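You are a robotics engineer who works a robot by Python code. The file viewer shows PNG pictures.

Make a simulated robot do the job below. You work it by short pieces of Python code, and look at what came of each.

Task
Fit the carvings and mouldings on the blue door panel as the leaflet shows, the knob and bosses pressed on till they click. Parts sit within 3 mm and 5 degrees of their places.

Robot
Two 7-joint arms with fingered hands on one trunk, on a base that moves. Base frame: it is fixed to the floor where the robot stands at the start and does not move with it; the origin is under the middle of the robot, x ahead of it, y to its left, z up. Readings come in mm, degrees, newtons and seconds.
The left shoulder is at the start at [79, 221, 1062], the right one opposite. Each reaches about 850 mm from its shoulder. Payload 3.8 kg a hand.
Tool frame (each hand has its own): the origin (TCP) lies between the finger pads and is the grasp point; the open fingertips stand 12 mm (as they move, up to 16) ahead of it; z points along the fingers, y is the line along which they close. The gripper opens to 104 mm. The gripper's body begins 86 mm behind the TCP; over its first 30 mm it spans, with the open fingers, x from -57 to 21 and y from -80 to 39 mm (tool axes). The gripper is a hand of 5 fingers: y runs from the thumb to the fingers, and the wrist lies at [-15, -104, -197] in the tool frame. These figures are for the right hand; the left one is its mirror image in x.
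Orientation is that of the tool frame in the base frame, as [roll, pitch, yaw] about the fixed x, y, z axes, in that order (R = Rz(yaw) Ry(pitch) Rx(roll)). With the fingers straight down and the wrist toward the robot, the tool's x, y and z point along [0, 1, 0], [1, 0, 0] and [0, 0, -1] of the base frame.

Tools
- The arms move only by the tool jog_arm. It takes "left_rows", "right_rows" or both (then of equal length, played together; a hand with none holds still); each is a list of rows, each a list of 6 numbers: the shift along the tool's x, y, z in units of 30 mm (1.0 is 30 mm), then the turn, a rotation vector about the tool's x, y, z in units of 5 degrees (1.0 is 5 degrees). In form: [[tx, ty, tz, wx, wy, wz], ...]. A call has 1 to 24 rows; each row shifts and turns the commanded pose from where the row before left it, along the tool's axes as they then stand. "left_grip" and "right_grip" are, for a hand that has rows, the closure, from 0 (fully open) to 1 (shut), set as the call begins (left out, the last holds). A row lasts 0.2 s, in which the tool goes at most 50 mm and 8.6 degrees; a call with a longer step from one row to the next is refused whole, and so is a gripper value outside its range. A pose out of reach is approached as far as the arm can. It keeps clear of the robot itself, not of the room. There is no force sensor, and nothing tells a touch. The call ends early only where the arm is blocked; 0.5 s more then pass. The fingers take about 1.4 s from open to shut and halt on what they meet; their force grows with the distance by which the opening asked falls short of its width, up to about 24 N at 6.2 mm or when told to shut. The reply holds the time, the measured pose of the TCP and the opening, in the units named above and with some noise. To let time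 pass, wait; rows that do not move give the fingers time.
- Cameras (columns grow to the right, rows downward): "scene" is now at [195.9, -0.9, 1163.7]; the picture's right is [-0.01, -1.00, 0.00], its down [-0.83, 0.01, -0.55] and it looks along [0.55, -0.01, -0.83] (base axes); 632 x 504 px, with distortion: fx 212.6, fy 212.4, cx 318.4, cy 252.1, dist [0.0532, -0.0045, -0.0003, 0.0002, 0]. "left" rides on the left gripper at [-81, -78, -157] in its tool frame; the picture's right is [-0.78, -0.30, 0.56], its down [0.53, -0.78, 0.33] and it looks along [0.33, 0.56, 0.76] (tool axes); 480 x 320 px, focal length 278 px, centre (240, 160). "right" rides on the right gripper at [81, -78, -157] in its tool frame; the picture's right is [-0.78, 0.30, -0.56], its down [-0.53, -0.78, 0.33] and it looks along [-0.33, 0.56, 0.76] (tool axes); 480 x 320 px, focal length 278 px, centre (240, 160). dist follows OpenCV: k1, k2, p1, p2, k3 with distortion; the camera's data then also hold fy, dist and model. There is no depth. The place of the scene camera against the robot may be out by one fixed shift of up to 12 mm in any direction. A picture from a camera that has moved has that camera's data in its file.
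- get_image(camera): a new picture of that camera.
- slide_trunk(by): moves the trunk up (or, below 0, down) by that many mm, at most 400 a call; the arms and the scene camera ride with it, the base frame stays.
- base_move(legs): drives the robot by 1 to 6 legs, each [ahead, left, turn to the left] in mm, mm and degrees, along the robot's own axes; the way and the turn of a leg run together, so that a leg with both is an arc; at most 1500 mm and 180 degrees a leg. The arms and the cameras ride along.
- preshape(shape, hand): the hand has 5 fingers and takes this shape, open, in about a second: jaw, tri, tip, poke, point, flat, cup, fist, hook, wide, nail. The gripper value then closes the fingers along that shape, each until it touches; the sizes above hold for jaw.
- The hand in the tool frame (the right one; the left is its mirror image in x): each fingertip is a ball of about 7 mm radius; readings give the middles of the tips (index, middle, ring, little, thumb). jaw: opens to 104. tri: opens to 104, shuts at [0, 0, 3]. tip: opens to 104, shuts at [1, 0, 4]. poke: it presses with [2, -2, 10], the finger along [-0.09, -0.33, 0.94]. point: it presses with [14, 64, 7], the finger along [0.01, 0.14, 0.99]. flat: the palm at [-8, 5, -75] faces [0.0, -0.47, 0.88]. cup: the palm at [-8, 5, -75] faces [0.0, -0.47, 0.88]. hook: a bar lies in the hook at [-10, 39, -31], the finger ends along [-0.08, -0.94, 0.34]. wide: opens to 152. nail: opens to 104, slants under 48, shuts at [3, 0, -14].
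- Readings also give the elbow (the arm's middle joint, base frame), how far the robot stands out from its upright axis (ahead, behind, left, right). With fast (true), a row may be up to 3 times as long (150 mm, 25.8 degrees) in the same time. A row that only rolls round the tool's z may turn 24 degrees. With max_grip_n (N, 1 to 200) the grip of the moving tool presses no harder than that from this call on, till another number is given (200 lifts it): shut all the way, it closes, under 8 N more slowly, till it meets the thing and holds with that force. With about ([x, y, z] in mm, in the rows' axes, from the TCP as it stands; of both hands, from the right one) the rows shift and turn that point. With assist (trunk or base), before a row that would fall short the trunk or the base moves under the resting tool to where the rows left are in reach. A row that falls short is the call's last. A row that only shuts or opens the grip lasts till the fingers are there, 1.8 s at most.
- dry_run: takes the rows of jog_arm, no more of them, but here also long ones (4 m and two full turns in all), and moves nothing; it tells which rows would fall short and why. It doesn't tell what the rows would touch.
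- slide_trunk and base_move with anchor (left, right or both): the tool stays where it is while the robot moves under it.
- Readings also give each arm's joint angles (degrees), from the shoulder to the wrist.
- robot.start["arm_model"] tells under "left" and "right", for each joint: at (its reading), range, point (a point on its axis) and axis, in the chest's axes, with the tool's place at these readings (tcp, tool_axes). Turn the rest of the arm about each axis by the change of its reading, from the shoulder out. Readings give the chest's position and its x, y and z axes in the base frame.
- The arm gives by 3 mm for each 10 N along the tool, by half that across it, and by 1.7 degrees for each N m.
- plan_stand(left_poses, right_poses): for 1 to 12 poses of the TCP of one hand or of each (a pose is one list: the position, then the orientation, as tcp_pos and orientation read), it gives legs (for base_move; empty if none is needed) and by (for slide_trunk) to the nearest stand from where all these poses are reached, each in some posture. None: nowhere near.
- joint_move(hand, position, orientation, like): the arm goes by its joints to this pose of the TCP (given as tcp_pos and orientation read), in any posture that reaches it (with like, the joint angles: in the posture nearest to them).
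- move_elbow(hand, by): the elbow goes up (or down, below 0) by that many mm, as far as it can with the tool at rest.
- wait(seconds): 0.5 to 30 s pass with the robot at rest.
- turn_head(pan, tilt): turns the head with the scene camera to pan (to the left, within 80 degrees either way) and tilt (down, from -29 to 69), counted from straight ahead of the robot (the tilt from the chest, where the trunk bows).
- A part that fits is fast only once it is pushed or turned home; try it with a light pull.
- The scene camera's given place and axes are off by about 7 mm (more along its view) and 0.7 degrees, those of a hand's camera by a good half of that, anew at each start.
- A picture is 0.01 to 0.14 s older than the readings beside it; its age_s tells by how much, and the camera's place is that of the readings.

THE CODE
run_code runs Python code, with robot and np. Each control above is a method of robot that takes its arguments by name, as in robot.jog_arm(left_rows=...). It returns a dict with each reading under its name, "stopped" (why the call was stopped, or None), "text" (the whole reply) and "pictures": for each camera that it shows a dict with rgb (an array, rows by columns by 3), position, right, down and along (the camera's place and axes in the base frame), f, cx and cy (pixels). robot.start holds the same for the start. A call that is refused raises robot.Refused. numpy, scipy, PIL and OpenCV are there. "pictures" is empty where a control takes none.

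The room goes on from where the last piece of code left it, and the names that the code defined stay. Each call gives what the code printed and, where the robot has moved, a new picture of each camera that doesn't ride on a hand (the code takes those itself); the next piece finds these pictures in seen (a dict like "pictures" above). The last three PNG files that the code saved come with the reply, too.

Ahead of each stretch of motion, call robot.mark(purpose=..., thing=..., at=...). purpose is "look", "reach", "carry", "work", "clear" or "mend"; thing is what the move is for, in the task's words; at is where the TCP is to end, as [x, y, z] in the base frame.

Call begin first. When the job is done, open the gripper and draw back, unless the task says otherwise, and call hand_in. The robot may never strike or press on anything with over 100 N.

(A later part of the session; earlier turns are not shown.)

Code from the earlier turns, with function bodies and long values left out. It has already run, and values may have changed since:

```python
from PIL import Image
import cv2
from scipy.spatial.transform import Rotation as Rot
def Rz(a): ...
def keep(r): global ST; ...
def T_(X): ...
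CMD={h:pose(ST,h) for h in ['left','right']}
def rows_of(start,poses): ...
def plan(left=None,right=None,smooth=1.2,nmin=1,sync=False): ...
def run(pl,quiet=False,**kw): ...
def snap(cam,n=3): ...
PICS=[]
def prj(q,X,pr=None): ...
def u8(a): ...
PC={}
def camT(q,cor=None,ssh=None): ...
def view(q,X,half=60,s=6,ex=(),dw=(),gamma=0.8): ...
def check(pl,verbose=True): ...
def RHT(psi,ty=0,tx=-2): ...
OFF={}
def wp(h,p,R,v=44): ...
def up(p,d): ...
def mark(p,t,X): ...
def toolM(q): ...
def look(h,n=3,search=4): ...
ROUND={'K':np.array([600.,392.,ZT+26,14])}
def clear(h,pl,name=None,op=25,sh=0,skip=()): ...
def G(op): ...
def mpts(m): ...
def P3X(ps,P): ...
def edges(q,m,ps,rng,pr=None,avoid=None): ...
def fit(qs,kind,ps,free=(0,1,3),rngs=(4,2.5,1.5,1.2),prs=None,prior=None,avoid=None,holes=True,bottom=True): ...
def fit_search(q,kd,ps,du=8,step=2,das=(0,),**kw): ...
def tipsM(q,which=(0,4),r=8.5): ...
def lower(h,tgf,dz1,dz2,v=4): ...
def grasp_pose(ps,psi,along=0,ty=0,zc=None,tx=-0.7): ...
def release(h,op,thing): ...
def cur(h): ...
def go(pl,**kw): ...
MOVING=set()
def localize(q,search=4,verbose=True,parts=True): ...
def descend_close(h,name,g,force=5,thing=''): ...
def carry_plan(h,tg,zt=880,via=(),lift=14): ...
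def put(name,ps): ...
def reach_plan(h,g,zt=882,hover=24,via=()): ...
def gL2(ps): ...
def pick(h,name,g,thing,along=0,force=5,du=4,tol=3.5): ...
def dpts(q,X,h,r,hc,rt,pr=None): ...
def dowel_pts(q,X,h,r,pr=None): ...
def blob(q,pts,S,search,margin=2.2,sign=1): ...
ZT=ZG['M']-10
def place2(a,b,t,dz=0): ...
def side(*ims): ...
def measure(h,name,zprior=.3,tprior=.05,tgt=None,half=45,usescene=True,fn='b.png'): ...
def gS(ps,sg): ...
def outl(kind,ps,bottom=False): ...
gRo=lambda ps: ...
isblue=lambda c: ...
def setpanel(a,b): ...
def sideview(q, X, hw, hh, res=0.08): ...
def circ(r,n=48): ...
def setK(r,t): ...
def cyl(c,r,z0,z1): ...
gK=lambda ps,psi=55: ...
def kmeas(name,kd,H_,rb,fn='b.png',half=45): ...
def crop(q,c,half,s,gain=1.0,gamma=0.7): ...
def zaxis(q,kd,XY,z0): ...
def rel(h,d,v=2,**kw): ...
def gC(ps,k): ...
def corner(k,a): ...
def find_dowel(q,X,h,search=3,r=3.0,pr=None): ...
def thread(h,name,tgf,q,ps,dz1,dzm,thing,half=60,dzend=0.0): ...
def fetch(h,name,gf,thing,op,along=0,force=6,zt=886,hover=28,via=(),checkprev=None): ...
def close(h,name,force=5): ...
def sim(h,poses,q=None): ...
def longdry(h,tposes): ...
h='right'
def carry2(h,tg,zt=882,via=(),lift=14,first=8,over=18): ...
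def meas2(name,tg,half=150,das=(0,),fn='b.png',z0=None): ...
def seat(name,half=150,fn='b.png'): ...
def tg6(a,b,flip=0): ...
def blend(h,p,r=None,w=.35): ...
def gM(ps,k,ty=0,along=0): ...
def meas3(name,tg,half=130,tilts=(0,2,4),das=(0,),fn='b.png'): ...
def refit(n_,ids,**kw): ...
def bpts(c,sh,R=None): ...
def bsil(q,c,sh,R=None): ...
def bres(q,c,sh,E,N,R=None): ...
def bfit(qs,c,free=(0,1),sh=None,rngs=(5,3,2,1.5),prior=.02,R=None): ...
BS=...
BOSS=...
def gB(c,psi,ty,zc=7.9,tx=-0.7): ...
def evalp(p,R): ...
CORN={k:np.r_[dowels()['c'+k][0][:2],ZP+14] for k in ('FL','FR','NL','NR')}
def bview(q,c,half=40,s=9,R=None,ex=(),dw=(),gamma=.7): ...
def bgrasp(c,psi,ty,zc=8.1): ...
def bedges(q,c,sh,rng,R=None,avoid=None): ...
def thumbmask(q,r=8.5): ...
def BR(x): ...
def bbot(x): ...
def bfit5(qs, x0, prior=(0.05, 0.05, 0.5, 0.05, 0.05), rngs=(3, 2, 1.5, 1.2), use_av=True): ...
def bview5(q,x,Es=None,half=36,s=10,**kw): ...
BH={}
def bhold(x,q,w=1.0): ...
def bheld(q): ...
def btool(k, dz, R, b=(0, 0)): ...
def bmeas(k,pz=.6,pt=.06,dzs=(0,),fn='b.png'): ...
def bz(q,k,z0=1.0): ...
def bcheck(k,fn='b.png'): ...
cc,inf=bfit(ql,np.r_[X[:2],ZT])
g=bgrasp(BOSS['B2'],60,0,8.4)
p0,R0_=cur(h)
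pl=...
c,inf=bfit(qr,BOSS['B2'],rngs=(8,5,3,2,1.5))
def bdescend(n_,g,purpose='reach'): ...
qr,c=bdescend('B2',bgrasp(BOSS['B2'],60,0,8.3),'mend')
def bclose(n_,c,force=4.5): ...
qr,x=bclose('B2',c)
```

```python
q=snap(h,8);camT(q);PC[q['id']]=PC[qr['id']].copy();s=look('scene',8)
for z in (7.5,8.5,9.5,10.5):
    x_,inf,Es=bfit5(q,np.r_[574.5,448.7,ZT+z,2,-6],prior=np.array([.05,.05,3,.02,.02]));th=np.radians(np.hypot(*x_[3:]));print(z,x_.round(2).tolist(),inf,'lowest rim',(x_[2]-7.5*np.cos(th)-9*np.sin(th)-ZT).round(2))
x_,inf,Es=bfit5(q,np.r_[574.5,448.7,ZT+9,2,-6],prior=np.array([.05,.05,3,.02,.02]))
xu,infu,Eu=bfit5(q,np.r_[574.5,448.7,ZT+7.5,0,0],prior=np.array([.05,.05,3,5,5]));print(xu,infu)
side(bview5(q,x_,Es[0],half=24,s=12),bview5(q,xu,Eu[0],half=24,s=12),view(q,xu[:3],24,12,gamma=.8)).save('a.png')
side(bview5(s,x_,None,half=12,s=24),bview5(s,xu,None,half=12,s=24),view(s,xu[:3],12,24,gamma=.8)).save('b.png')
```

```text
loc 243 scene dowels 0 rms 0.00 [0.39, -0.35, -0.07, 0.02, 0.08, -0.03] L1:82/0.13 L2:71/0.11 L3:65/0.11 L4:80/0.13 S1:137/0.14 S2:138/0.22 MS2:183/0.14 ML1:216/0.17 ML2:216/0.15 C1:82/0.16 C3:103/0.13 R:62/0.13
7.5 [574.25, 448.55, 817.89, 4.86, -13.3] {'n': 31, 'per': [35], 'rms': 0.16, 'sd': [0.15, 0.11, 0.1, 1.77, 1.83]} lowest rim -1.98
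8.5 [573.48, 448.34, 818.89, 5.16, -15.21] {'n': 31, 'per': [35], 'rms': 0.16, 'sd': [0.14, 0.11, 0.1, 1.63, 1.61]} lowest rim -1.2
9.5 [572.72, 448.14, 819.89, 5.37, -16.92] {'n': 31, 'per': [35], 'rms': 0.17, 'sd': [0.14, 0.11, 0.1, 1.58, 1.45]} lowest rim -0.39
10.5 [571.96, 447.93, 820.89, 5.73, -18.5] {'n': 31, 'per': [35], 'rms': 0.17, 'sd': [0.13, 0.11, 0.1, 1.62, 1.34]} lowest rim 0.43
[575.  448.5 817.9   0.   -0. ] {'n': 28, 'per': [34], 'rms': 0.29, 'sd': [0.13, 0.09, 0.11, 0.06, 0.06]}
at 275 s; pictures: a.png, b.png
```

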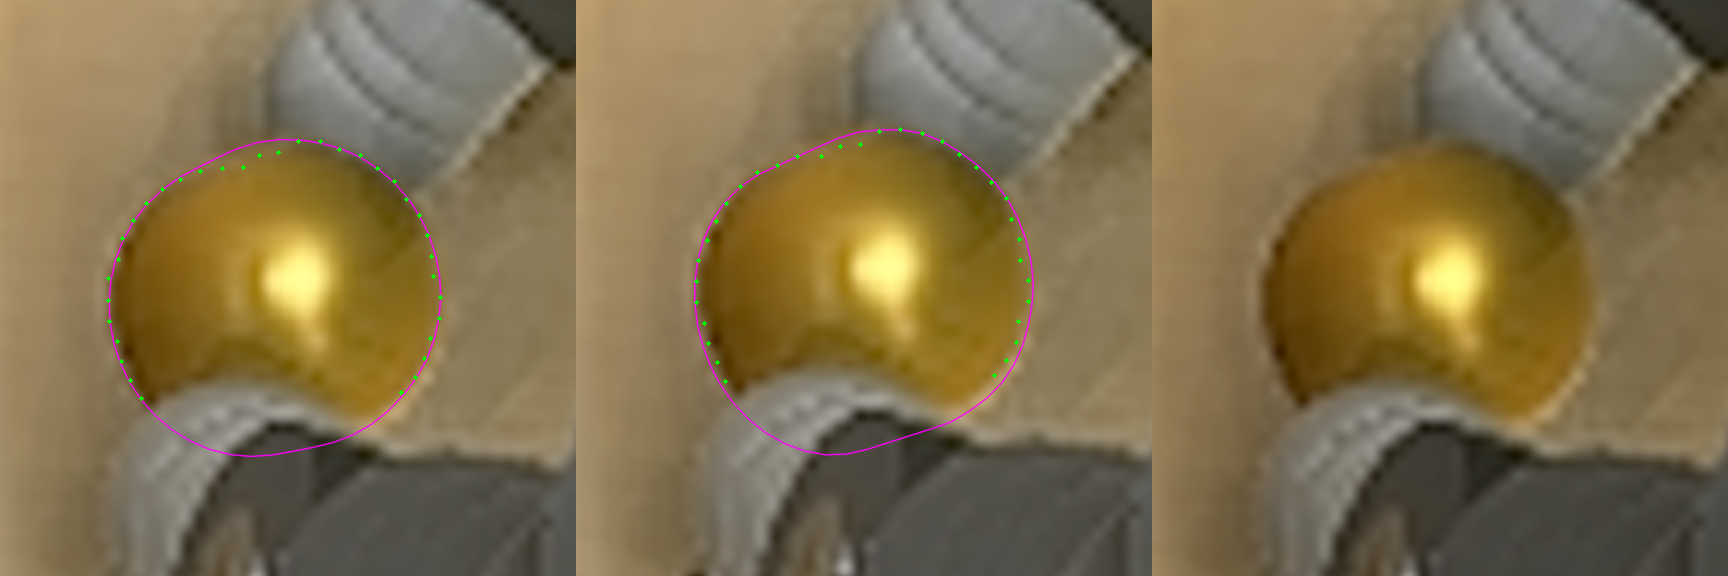

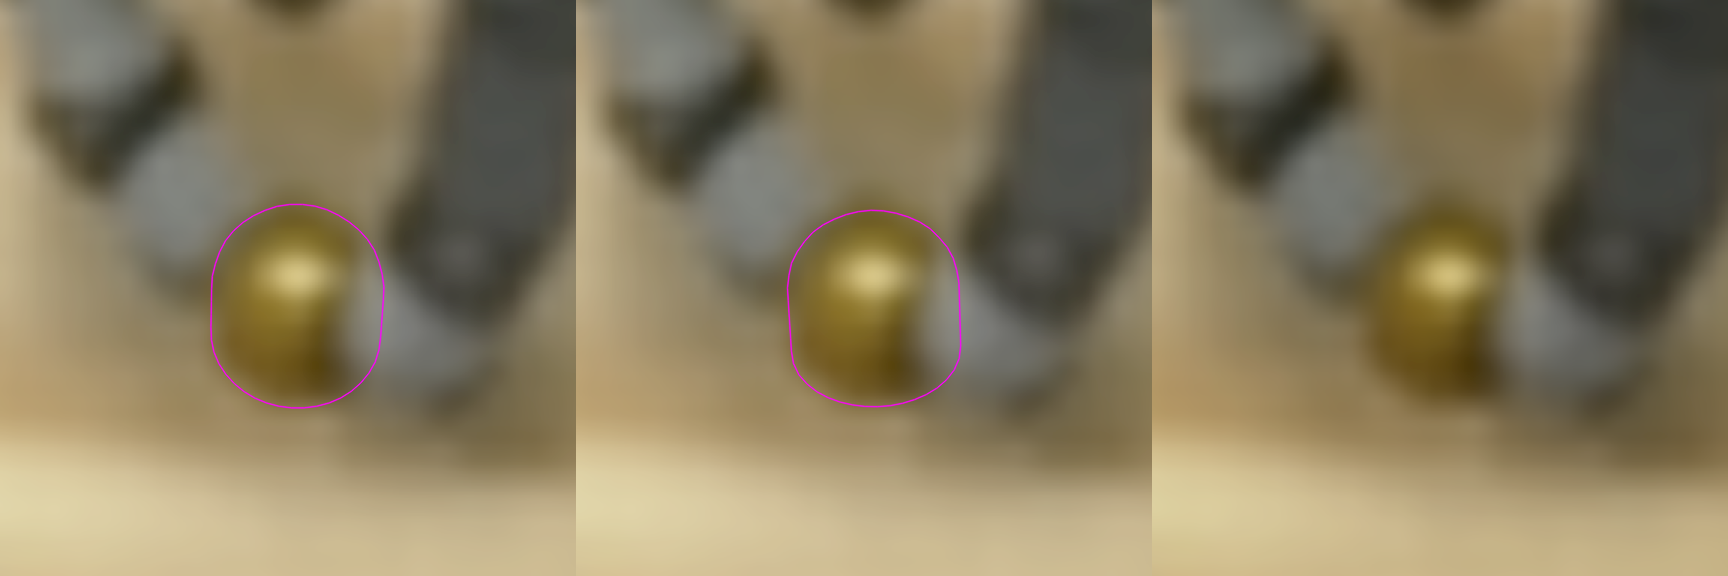

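```python
q0=PICS[240]
x0,inf,E0=bfit5(q0,np.r_[c+[0,0,7.5],0,0],prior=np.array([.05,.05,3,.02,.02]));print(x0.round(2),inf)
# same crop, centred on the boss, before and after
def cropc(q,x,half=20,s=14):
    uv=prj(q,x[:3]);M=np.float32([[s,0,half*s-uv[0]*s],[0,s,half*s-uv[1]*s]]);return u8(255*(cv2.warpAffine(q['rgb'],M,(2*half*s,2*half*s),flags=cv2.INTER_CUBIC)/255.)**.8)
A=cropc(q0,np.r_[c+[0,0,7.5]]);B=cropc(q,xu)
ea=cv2.Canny(cv2.GaussianBlur(A[...,2],(0,0),6),6,10);Bo=B.copy();Bo[ea>0]=[255,0,255]
side(A,B,Bo).save('a.png')
```

```text
[575.1 450.1 817.9   3.8 -14.6] {'n': 40, 'per': [48], 'rms': 0.27, 'sd': [0.16, 0.12, 0.1, 1.58, 1.72]}
at 275 s; pictures: a.png
```

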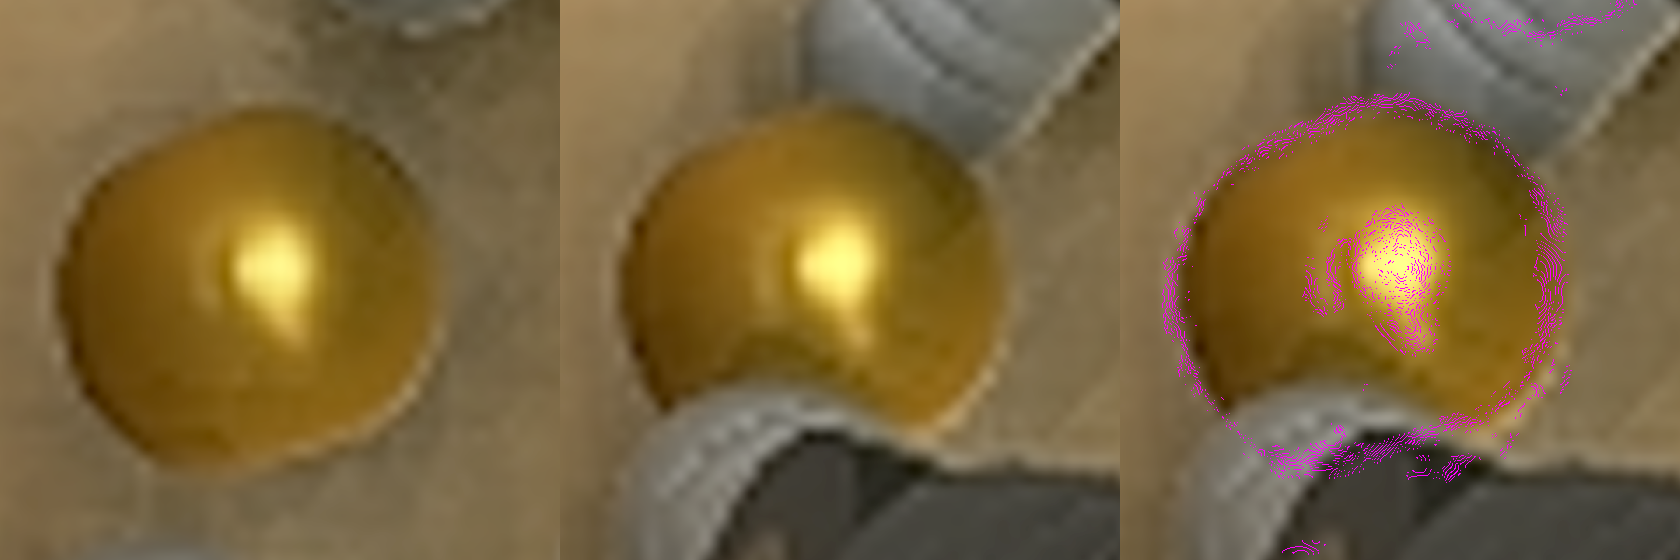

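```python
bhold(xu,qr,0.0);print(BH);del ROUND['B2']
OFF[h]=(np.array([1.5,1.9,0.4]),Rot.from_rotvec(np.radians([0,-.1,.1])).as_matrix());p0,Rb0=cur(h);Rb=Rz(28)@Rb0
t=btool('NL',12.5,Rb);print(t[0])
pl=plan(right=[wp(h,up(p0,14),Rb0,10),wp(h,np.r_[p0[:2]+[-12,-2],866],Rb0,22),wp(h,[480,442,872],Rz(10)@Rb0,36),wp(h,np.r_[t[0][:2]+[8,-2],878],Rb,36),wp(h,t[0],Rb,7)]);check(pl);clear(h,pl,op=14,sh=-2.5)
mark('carry','boss',btool('NL',0,Rb)[0]);go(pl)
qr,qs,x=bmeas('NL',pt=.5)
```

```text
{'a': array([ 0.4, -2.5,  4. ]), 'ax': array([-0.,  0., -1.])}
[313.7 493.9 866.4]
right rows 14 leaflet [68, 65, 61, 58, 53, 51, 56, 70, 89, 112, 132, 137, 137, 137] ik err 0 margin 25 [ 91.  27. -79. 119.  81. -62.   3.]
hands apart [289, 290, 291, 292, 290, 274, 252, 229, 208, 193, 183, 183, 184, 184]
right clear panel:51 panel:52 panel:52 panel:46 ML1:26 ML1:21 bFL:20 S2:25 S2:25 MS1:26 cNL:20 cNL:15 cNL:10 cNL:9
right rows 14 t 278.3 at [313.1 495.5 866.2] err [0.89, 3.5, 0.2] [-0.12, -0.03, 0.31] open 12.1 q [114  27 -99 118  94 -44   3] elb [ 295.   63. 1102.]
loc 244 right dowels 0 rms 0.00 [1.1, 0.68, 1.52, -0.01, 0.11, 0.04] S2:59/0.50 C1:36/0.08 C3:51/0.19
  tcp [313.96, 494.0, 865.32] off [1.72, 1.99, -0.68] [-0.02, 0.04, 0.12]
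loc 245 scene dowels 0 rms 0.00 [0.44, -0.43, 0.08, 0.01, 0.08, -0.03] L1:86/0.16 L2:66/0.12 L3:62/0.14 L4:74/0.16 S1:138/0.14 S2:62/0.27 MS2:183/0.15 ML1:123/0.17 ML2:174/0.22 C3:59/0.22 R:62/0.15
tips [[1.4, 11.0, 4.3], [0.0, -16.7, 2.5]] mid [313.14, 491.22, 861.89] 12.1
pred [313.48, 491.55, 861.31, -0.24, 0.39]
meas [313.5, 492.06, 861.03, -0.19, 0.35] {'n': 24, 'per': [32], 'rms': 0.3, 'sd': [0.37, 0.41, 0.75, 0.59, 0.58]}
bottom - seat [0.21, 0.6, 11.14]
at 278 s; pictures: scene, b.png
```

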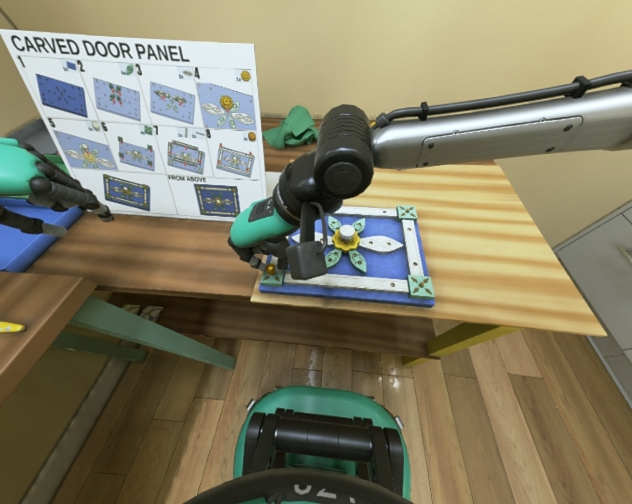

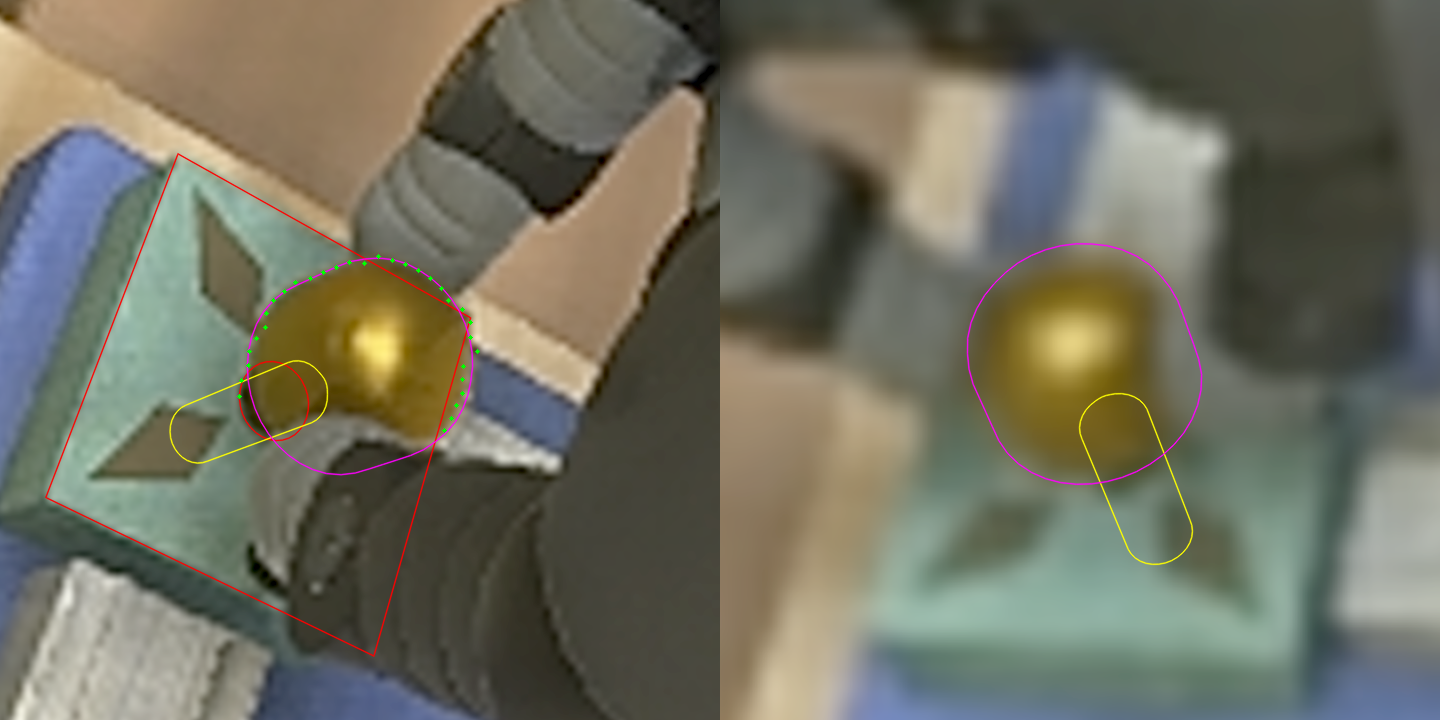

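```python
xb=x.copy();xb[:3]=[313.4,491.7,861.3];bhold(xb,qr,0.0)
blend(h,[1.5,2.0,0.0],[0,0,.1],w=.3)
Rb=cur(h)[1]
t1=btool('NL',10.0,Rb);t2=btool('NL',2.4,Rb)
run(plan(right=[wp(h,*t1,1.4),wp(h,*t2,2.5)],smooth=0.6))
qr,qs,x=bmeas('NL',pt=.5,dzs=(0,2,4))
```

```text
right rows 5 t 279.7 at [311.9 493.6 855.4] err [-0.22, 1.83, -1.39] [-0.22, 0.07, 0.21] open 12.7 q [ 113   27 -100  118   92  -44    4] elb [ 295.   63. 1102.]
loc 246 right dowels 0 rms 0.00 [1.12, 1.04, 0.69, -0.02, 0.04, -0.07] S2:56/0.31 C3:44/0.11
  tcp [314.52, 494.13, 854.82] off [2.37, 2.38, -1.97] [-0.08, -0.01, 0.17]
loc 247 scene dowels 0 rms 0.00 [0.45, -0.42, -0.03, 0.03, 0.08, -0.01] L1:84/0.15 L2:58/0.16 L3:63/0.11 L4:73/0.18 S1:138/0.13 S2:67/0.26 MS2:183/0.14 ML1:117/0.19 ML2:149/0.21 C3:50/0.20 R:62/0.11
tips [[1.4, 11.0, 4.3], [1.2, -16.1, 3.2]] mid [313.11, 491.67, 851.04] 12.7
pred [313.96, 491.82, 850.8, -0.06, -0.05]
meas [315.34, 494.36, 846.66, -0.14, -0.18] {'n': 26, 'per': [32], 'rms': 0.24, 'sd': [0.7, 0.82, 1.61, 0.61, 0.63]}
bottom - seat [2.12, 2.91, -3.23]
at 280 s; pictures: scene, b.png
```

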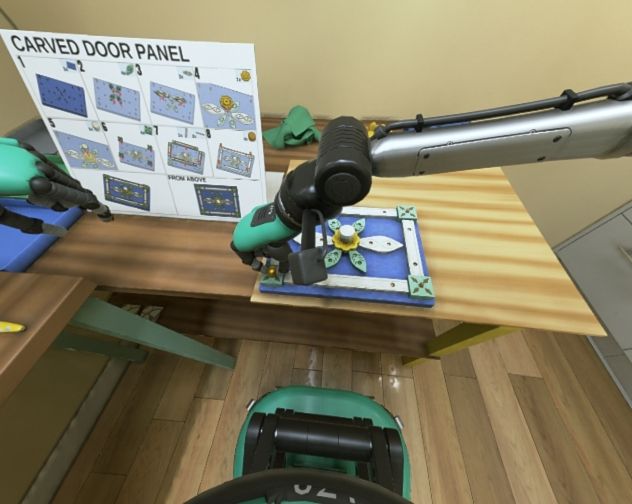

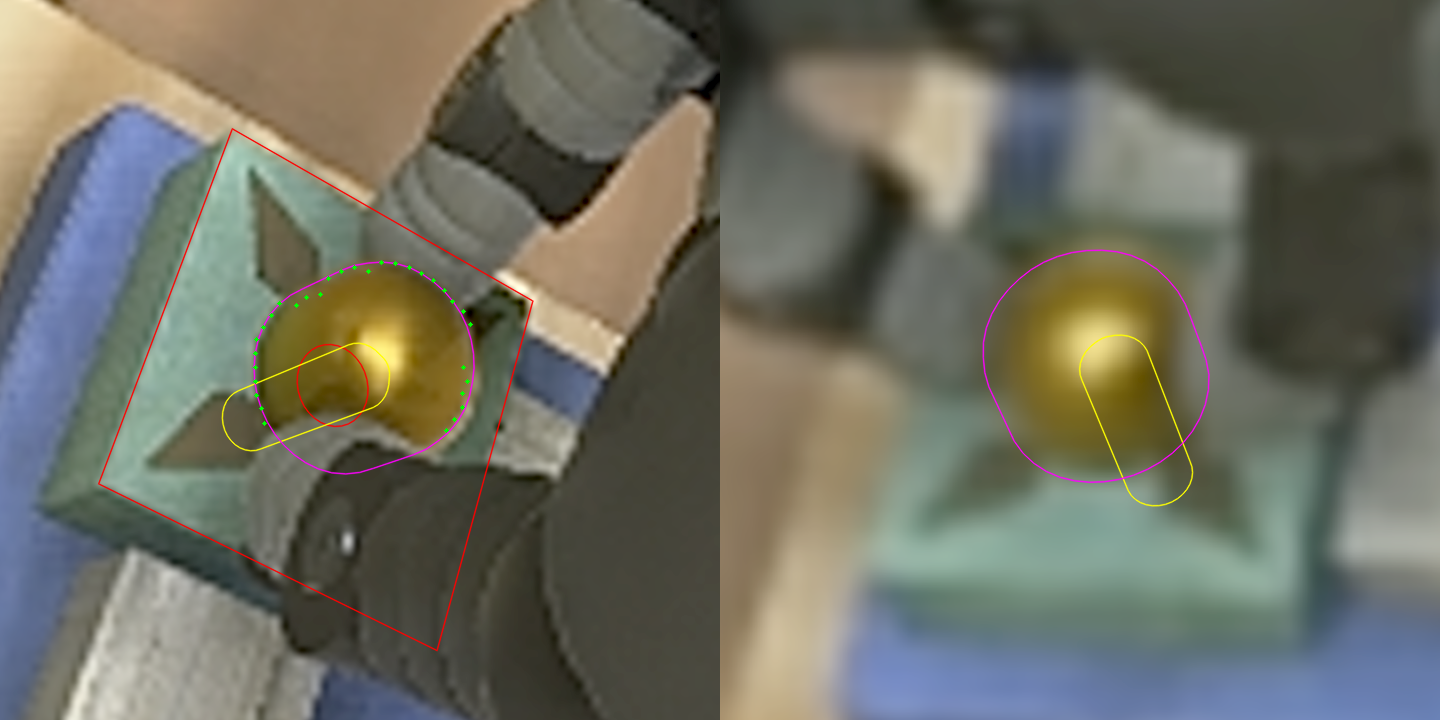

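```python
def bpress(k,zre=858.8,push=8.0):
    # boss stands on its dowel: shift the pinch up to the shoulder, press, then pull lightly
    mark('work','boss',np.r_[cur(h)[0][:2],855])
    keep(robot.jog_arm(right_rows=[[0]*6],right_grip=G(22)))
    q1,A1=bcheck(k)
    z=(toolM(q1)[0][2]+T_(CMD[h][0])[2]+0.2)/2;p,R=CMD[h]
    run(plan(right=[(p+[0,0,zre-z],R,4)],smooth=.5),quiet=True)
    keep(robot.jog_arm(right_rows=[[0]*6],right_grip=1.0,max_grip_n=8));print('pinch',ST['right_opening'],ST['t'])
    q2,A2=bcheck(k);assert ST['right_opening']>7
    rel(h,[0,0,-push],v=2.2)
    q3,A3=bcheck(k);side(A1,A2,A3).save('b.png');return q1,q2,q3
print(T_(CMD[h][0]))
qq=bpress('NL')
```

```text
[312.2 491.7 856.8]
loc 248 right dowels 0 rms 0.00 [1.17, 0.93, 0.66, -0.02, 0.04, -0.06] S2:56/0.26 C3:45/0.13
  tcp [314.42, 494.24, 855.05] off [2.27, 2.49, -1.74] [-0.06, -0.02, 0.18]
  boss - seat [3.09, 3.42, -5.95] 27 0.25 tips over block [8.4, 9.7] [[-0.3, 19.5, 4.5], [0.4, -19.2, 2.8]] 22.1
pinch 11.4 283.7
loc 249 right dowels 0 rms 0.00 [0.83, 0.31, 1.3, 0.01, 0.1, 0.01] S2:60/0.43 C1:20/0.12 C3:51/0.18
  tcp [313.41, 493.38, 859.6] off [1.26, 1.64, 0.03] [-0.01, 0.02, 0.1]
  boss - seat [0.01, 0.12, 1.6] 22 0.27 tips over block [13.1, 14.2] [[1.7, 11.2, 4.2], [0.3, -14.0, 2.9]] 11.4
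right rows 5 t 285.2 at [312.4 493.3 855.4] err [0.3, 1.59, 3.83] [-0.03, -0.13, 0.21] open 12.8 q [ 113   27 -100  118   92  -44    4] elb [ 296.   64. 1102.]
loc 250 right dowels 0 rms 0.00 [0.9, 1.76, 1.03, -0.05, 0.02, -0.01] S2:55/0.27 C3:43/0.13
  tcp [314.1, 494.3, 854.68] off [1.95, 2.55, 3.11] [0.06, -0.14, 0.22]
  boss - seat [0.19, -0.0, 0.09] 24 0.26 tips over block [8.2, 8.6] [[1.7, 11.2, 4.2], [0.0, -15.8, 3.5]] 12.8
at 285 s; pictures: scene, b.png
```

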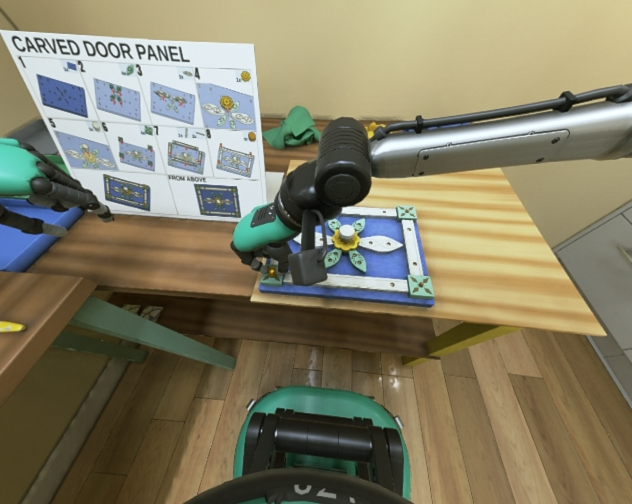

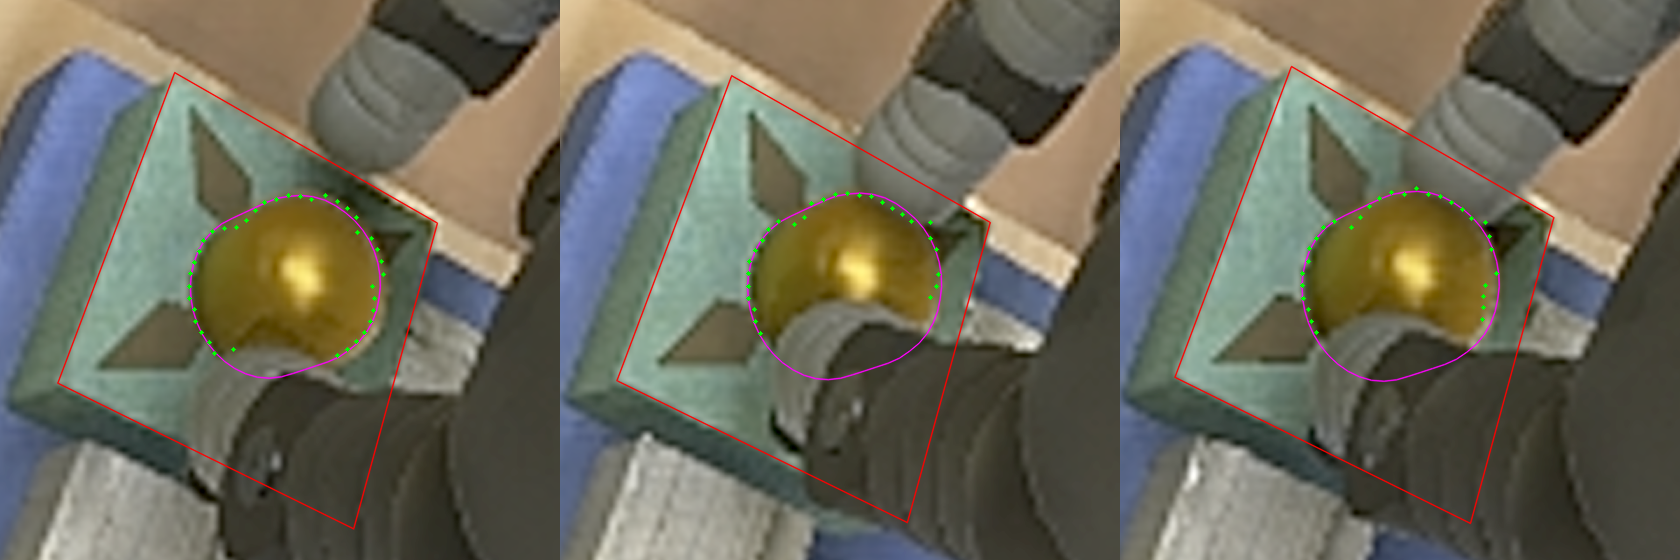

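```python
def bz(q,k,z0=1.0):
    c,inf=bfit(q,CORN[k]+[0,0,z0],free=(2,),rngs=(3,2,1.5,1.2),prior=.01)
    x=np.r_[c+[0,0,7.5],0,0];E=bedges(q,c,BS,1.2,None,thumbmask(q) if q['cam']=='right' else None);return x,inf,[E]
print([ (bz(q_,'NL')[0][2]-7.5-CORN['NL'][2]).round(2) for q_ in qq],[ (bz(PICS[i],'FL')[0][2]-7.5-CORN['FL'][2]).round(2) for i in (221,222,223,224,225,226,227)])
rel(h,[0,0,6.4],v=2.6)
q6,A6=bcheck('NL');Image.fromarray(A6).save('b.png')
```

```text
[np.float64(1.53), np.float64(1.73), np.float64(0.38)] [np.float64(0.91), np.float64(4.71), np.float64(2.27), np.float64(1.3), np.float64(0.13), np.float64(0.14), np.float64(0.8)]
right rows 4 t 286.3 at [312.1 494.3 858.2] err [-0.05, 2.53, 0.23] [-0.22, 0.07, 0.31] open 12.4 q [113  27 -99 118  93 -44   4] elb [ 298.   63. 1102.]
loc 251 right dowels 0 rms 0.00 [1.3, 0.59, 0.97, -0.07, 0.14, 0.09] S2:60/0.41 C1:18/0.12 C3:49/0.21
  tcp [314.0, 493.68, 857.84] off [1.84, 1.93, -0.13] [-0.1, -0.08, 0.1]
  boss - seat [0.0, 0.0, 0.5] 17 0.28 tips over block [11.4, 11.7] [[1.7, 11.2, 4.2], [0.9, -14.3, 3.6]] 12.4
at 286 s; pictures: scene, b.png
```

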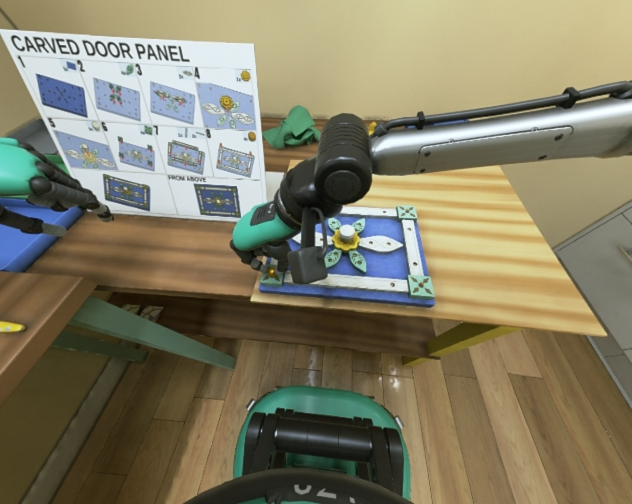

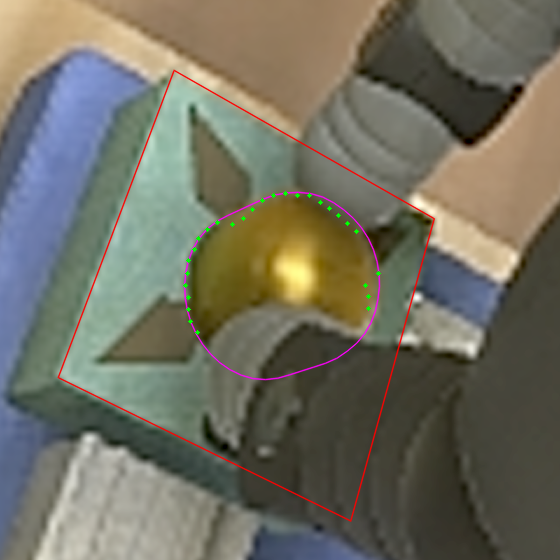

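```python
rel(h,[0,0,2.5],v=2.0)
q7,A7=bcheck('NL');side(A6,A7).save('b.png')
```

```text
right rows 2 t 287.3 at [313.2 492.2 861. ] err [1.03, 0.48, 0.53] [-0.22, 0.07, 0.21] open 12.3 q [ 115   27 -100  118   94  -44    4] elb [ 294.   63. 1102.]
loc 252 right dowels 0 rms 0.00 [0.1, 0.52, 1.02, -0.03, 0.07, 0.02] S2:60/0.34 C1:23/0.15 C3:51/0.14
  tcp [314.26, 493.44, 859.72] off [2.11, 1.69, -0.75] [-0.16, 0.03, 0.11]
  boss - seat [0.0, 0.0, 0.59] 19 0.24 tips over block [14.0, 13.8] [[0.6, 9.9, 3.4], [0.9, -13.5, 3.4]] 12.3
at 287 s; pictures: scene, b.png
```

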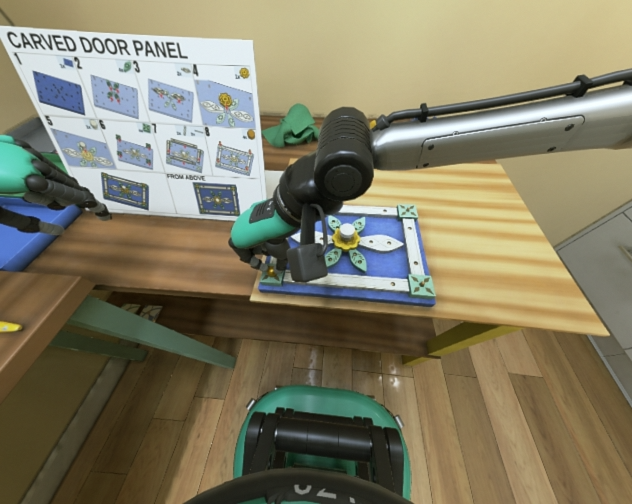

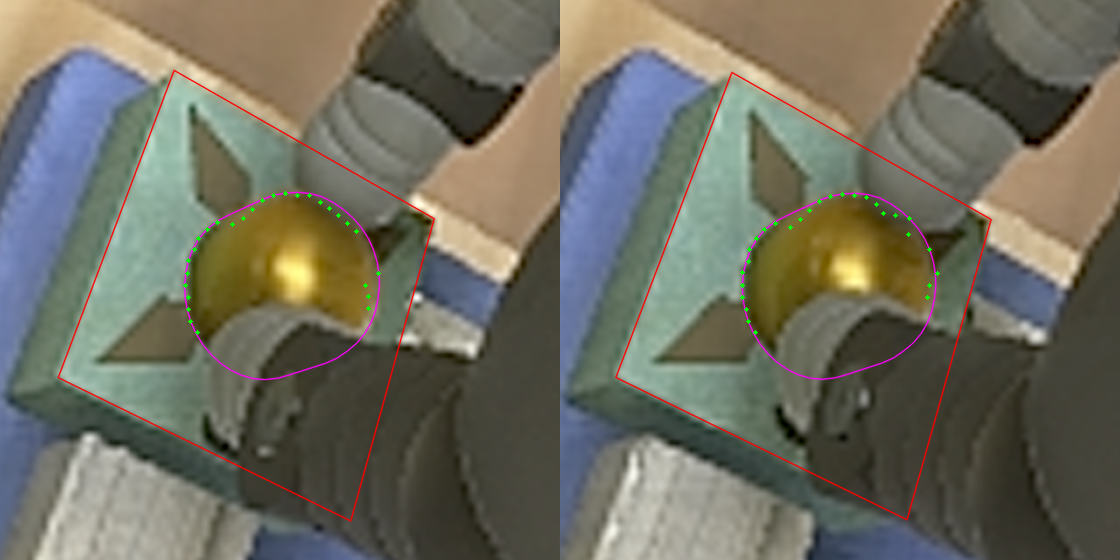

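```python
ROUND['bNL']=np.r_[CORN['NL'][:2],CORN['NL'][2]+14.6,9]
release(h,32,'boss')
q7,A7=bcheck('NL');Image.fromarray(A7).save('b.png')
OFF[h]=(np.array([1.5,2.2,0.5]),Rot.from_rotvec(np.radians([0.0,-.15,.3])).as_matrix())
g=bgrasp(BOSS['B3'],30,0,8.3);p0,R0_=cur(h)
pl=plan(right=[wp(h,up(p0,12),R0_,14),wp(h,p0+[14,-5,28],R0_,30),wp(h,[480,432,894],RHT(62,0,-.7)),wp(h,[665,428,870],g[1]),wp(h,up(g[0],25),g[1],22)])
check(pl);clear(h,pl,op=32)
print(robot.dry_run(right_rows=rows_of(CMD[h],pl[h]))['text'][:100])
```

```text
open 32.3 289.0
loc 253 right dowels 0 rms 0.00 [0.06, 1.94, 0.37, -0.11, 0.06, 0.02] S2:57/0.32 C1:24/0.14 C3:73/0.17
  tcp [314.06, 494.15, 860.11] off [1.91, 2.4, -0.36] [-0.1, 0.07, 0.11]
  boss - seat [0.0, 0.0, 0.77] 29 0.22 tips over block [14.3, 14.0] [[0.1, 23.2, 3.6], [0.8, -24.3, 3.5]] 32.3
right rows 13 leaflet [137, 139, 122, 96, 77, 66, 67, 77, 86, 81, 59, 54, 53] ik err 0 margin 23 [ 98.   0. -78.  37.  73. -55.   7.]
hands apart [185, 182, 191, 213, 241, 274, 292, 290, 291, 299, 310, 316, 318]
right clear bNL:4 bNL:8 bNL:21 MS1:41 S2:42 bFL:33 bFL:34 ML1:42 panel:59 B3:45 B3:30 B3:18 B3:16
every row is in reach
right fingertips at the last pose, as now bent (base frame): [[816.0, 169.0, 8
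at 289 s; pictures: scene, b.png
```

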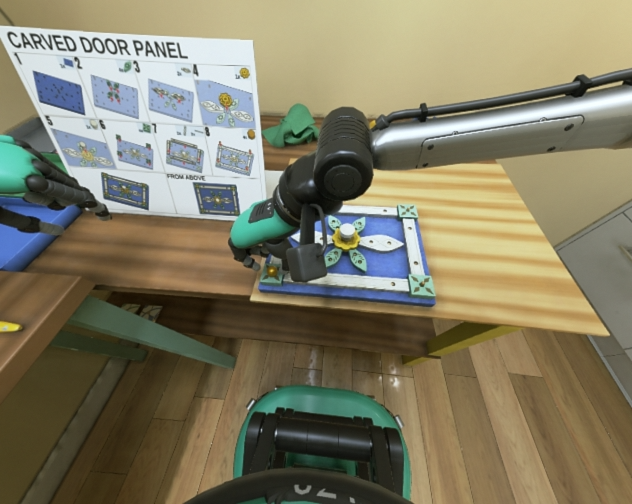

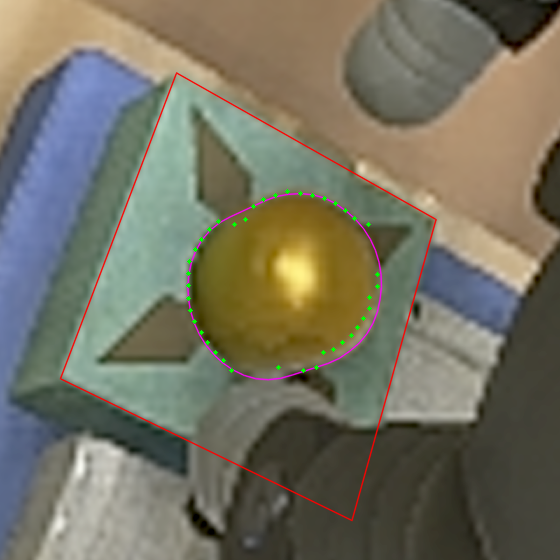

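```python
mark('reach','boss',g[0]);go(pl)
qr=look(h);qs=look('scene')
c,inf=bfit(qr,BOSS['B3'],rngs=(8,5,3,2,1.5));print(c,inf,BOSS['B3'])
side(bview(qr,c),cv2.resize(qr['rgb'],None,fx=2.25,fy=2.25)).save('a.png')
```

```text
right rows 13 t 292.1 at [686.2 430.  848.1] err [1.12, 2.45, 1.3] [-0.24, 0.06, 0.2] open 32.3 q [ 106   -1 -100   35   95  -48    7] elb [ 317.  201. 1066.]
loc: nothing seen
  tcp [684.43, 431.67, 848.62] off [-0.6, 4.17, 1.81] [-0.13, 0.18, 0.15]
loc 255 scene dowels 0 rms 0.00 [0.43, -0.3, -0.13, 0.04, 0.08, -0.04] L1:84/0.14 L2:69/0.11 L3:64/0.10 L4:80/0.14 S1:138/0.14 S2:138/0.22 MS2:184/0.15 ML1:216/0.17 ML2:216/0.17 C1:81/0.16 C3:90/0.13 R:62/0.14
[683.8 431.5 810.4] {'n': 38, 'per': [48], 'rms': 0.23, 'sd': [0.1, 0.08]} [685.6 429.4 810.4]
at 292 s; pictures: scene, a.png
```

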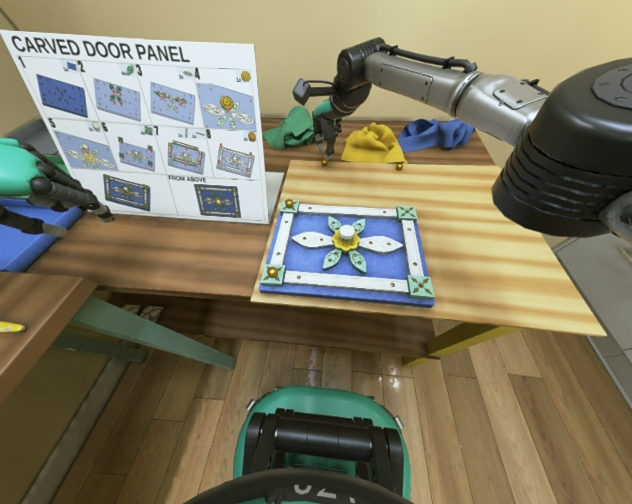

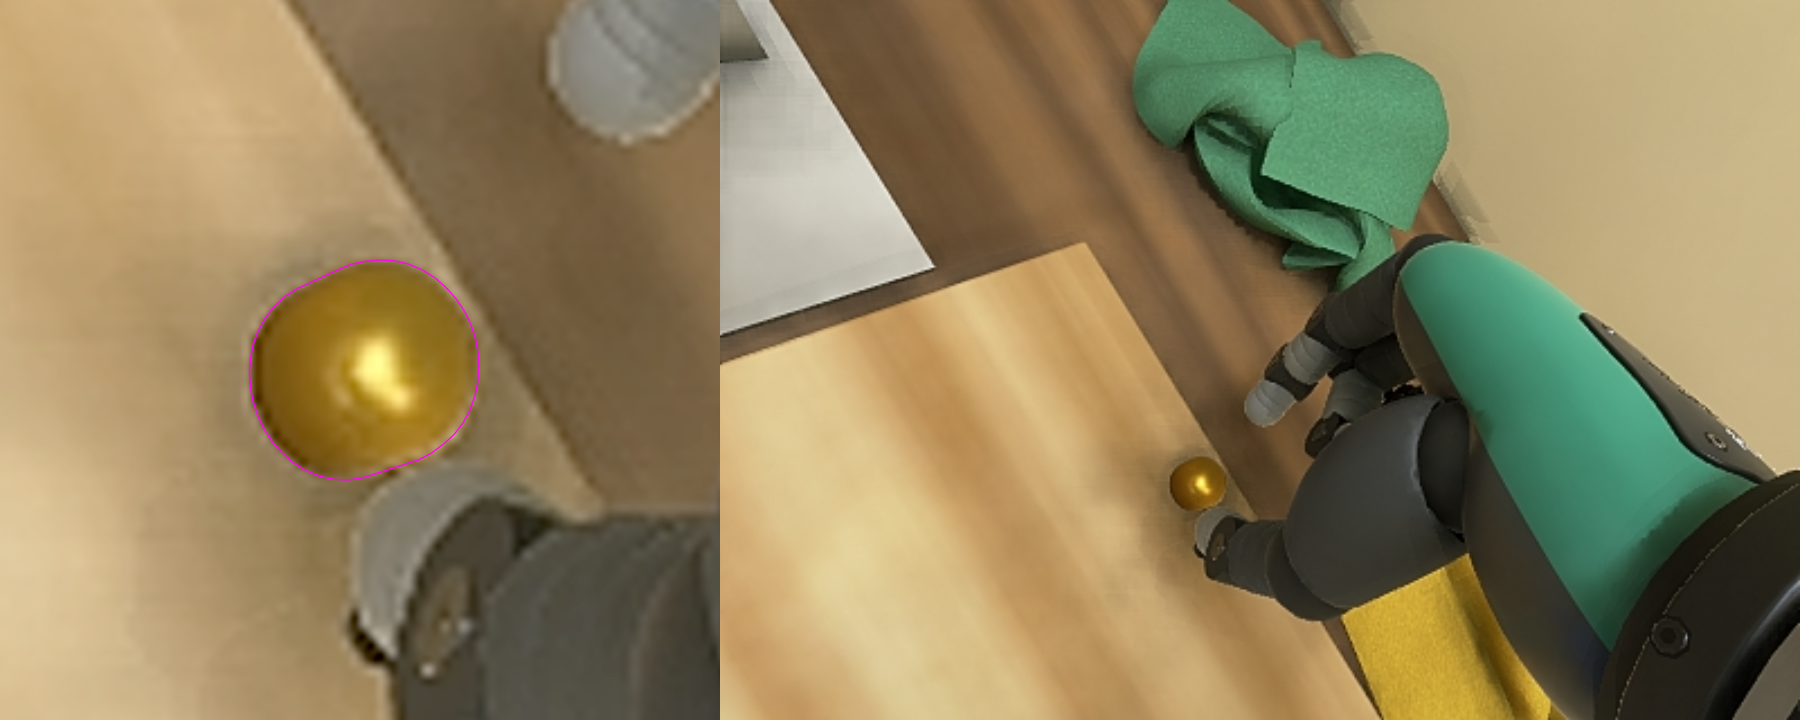

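```python
BOSS['B3']=c.copy()
OFF[h]=(np.r_[OFF[h][0][:2],1.4],Rot.from_rotvec(np.radians([-0.1,0.05,.25])).as_matrix())
qr,c=bdescend('B3',bgrasp(BOSS['B3'],30,0,8.2))
```

```text
right clear B3:12 B3:7 B3:6 B3:6
right rows 4 t 293.4 at [687.3 430.1 822.5] err [1.92, 2.55, 1.7] [-0.17, -0.22, 0.05] open 32.3 q [ 103   -1 -100   34   94  -46    7] elb [ 315.  205. 1052.]
loc: nothing seen
  tcp [685.89, 430.2, 822.29] off [0.56, 2.6, 1.49] [-0.27, -0.18, 0.17]
[683.45, 429.6, 810.39] {'n': 33, 'per': [46], 'rms': 0.17, 'sd': [0.09, 0.07]} axis at 8 mm in tool [0.72, -2.47, 3.86] tip heights [8.63, 8.05] [[0.1, 23.2, 3.6], [0.8, -24.3, 3.5]]
at 293 s; pictures: scene, a.png
```

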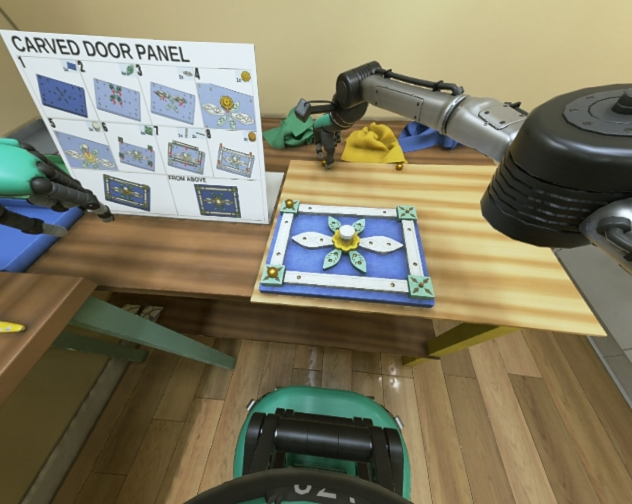

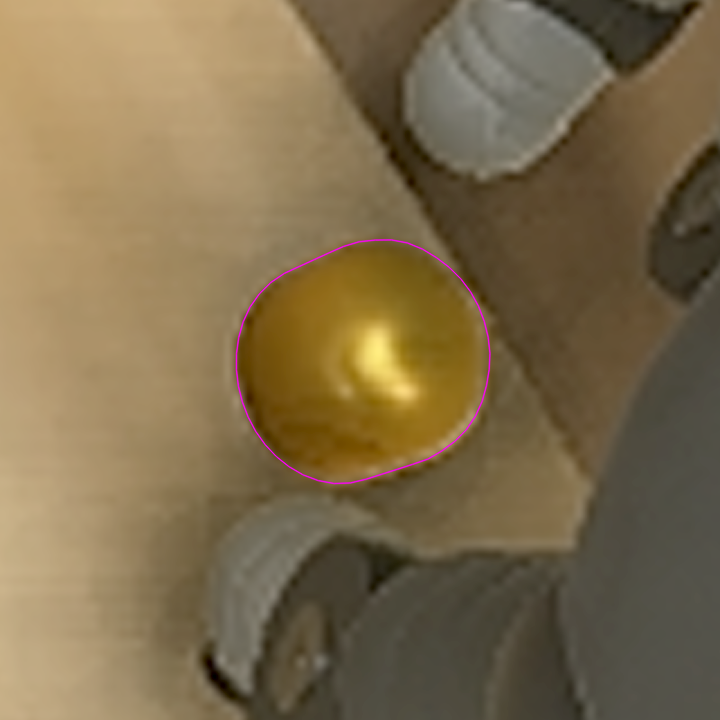

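```python
def bclose(n_,c,force=4.5):
    q0=[q for q in PICS if q['cam']==h][-1];c0_=c.copy()
    q=close(h,n_,force);MOVING.discard(n_)
    x,inf,Es=bfit5(q,np.r_[c+[0,0,7.5],0,0],prior=np.array([.05,.05,30,5,5]));p,R=toolM(q);t=np.array(ST[h+'_fingertips'])[[0,4]]
    print(x.round(2).tolist(),inf,'in tool',((x[:3]-p)@R).round(2).tolist(),'tips mid',t.mean(0).round(2).tolist(),'tips over board',((p+t@R.T)[:,2]-ZT).round(1).tolist())
    side(cropc(q0,c0_+[0,0,7.5]),cropc(q,x),bview5(q,x,Es[0],half=28,s=10)).save('a.png');return q,x
qr,x=bclose('B3',c)
```

```text
closed 12.5 [[1.1, 10.6, 3.3], [0.2, -17.1, 3.0]] 294.7
  tcp [685.7, 430.23, 822.45]
[683.75, 429.76, 817.89, 0.0, -0.0] {'n': 26, 'per': [34], 'rms': 0.25, 'sd': [0.11, 0.1, 0.01, 0.06, 0.06]} in tool [0.58, -1.99, 4.53] tips mid [0.65, -3.25, 3.15] tips over board [8.9, 8.8]
at 295 s; pictures: scene, a.png
```

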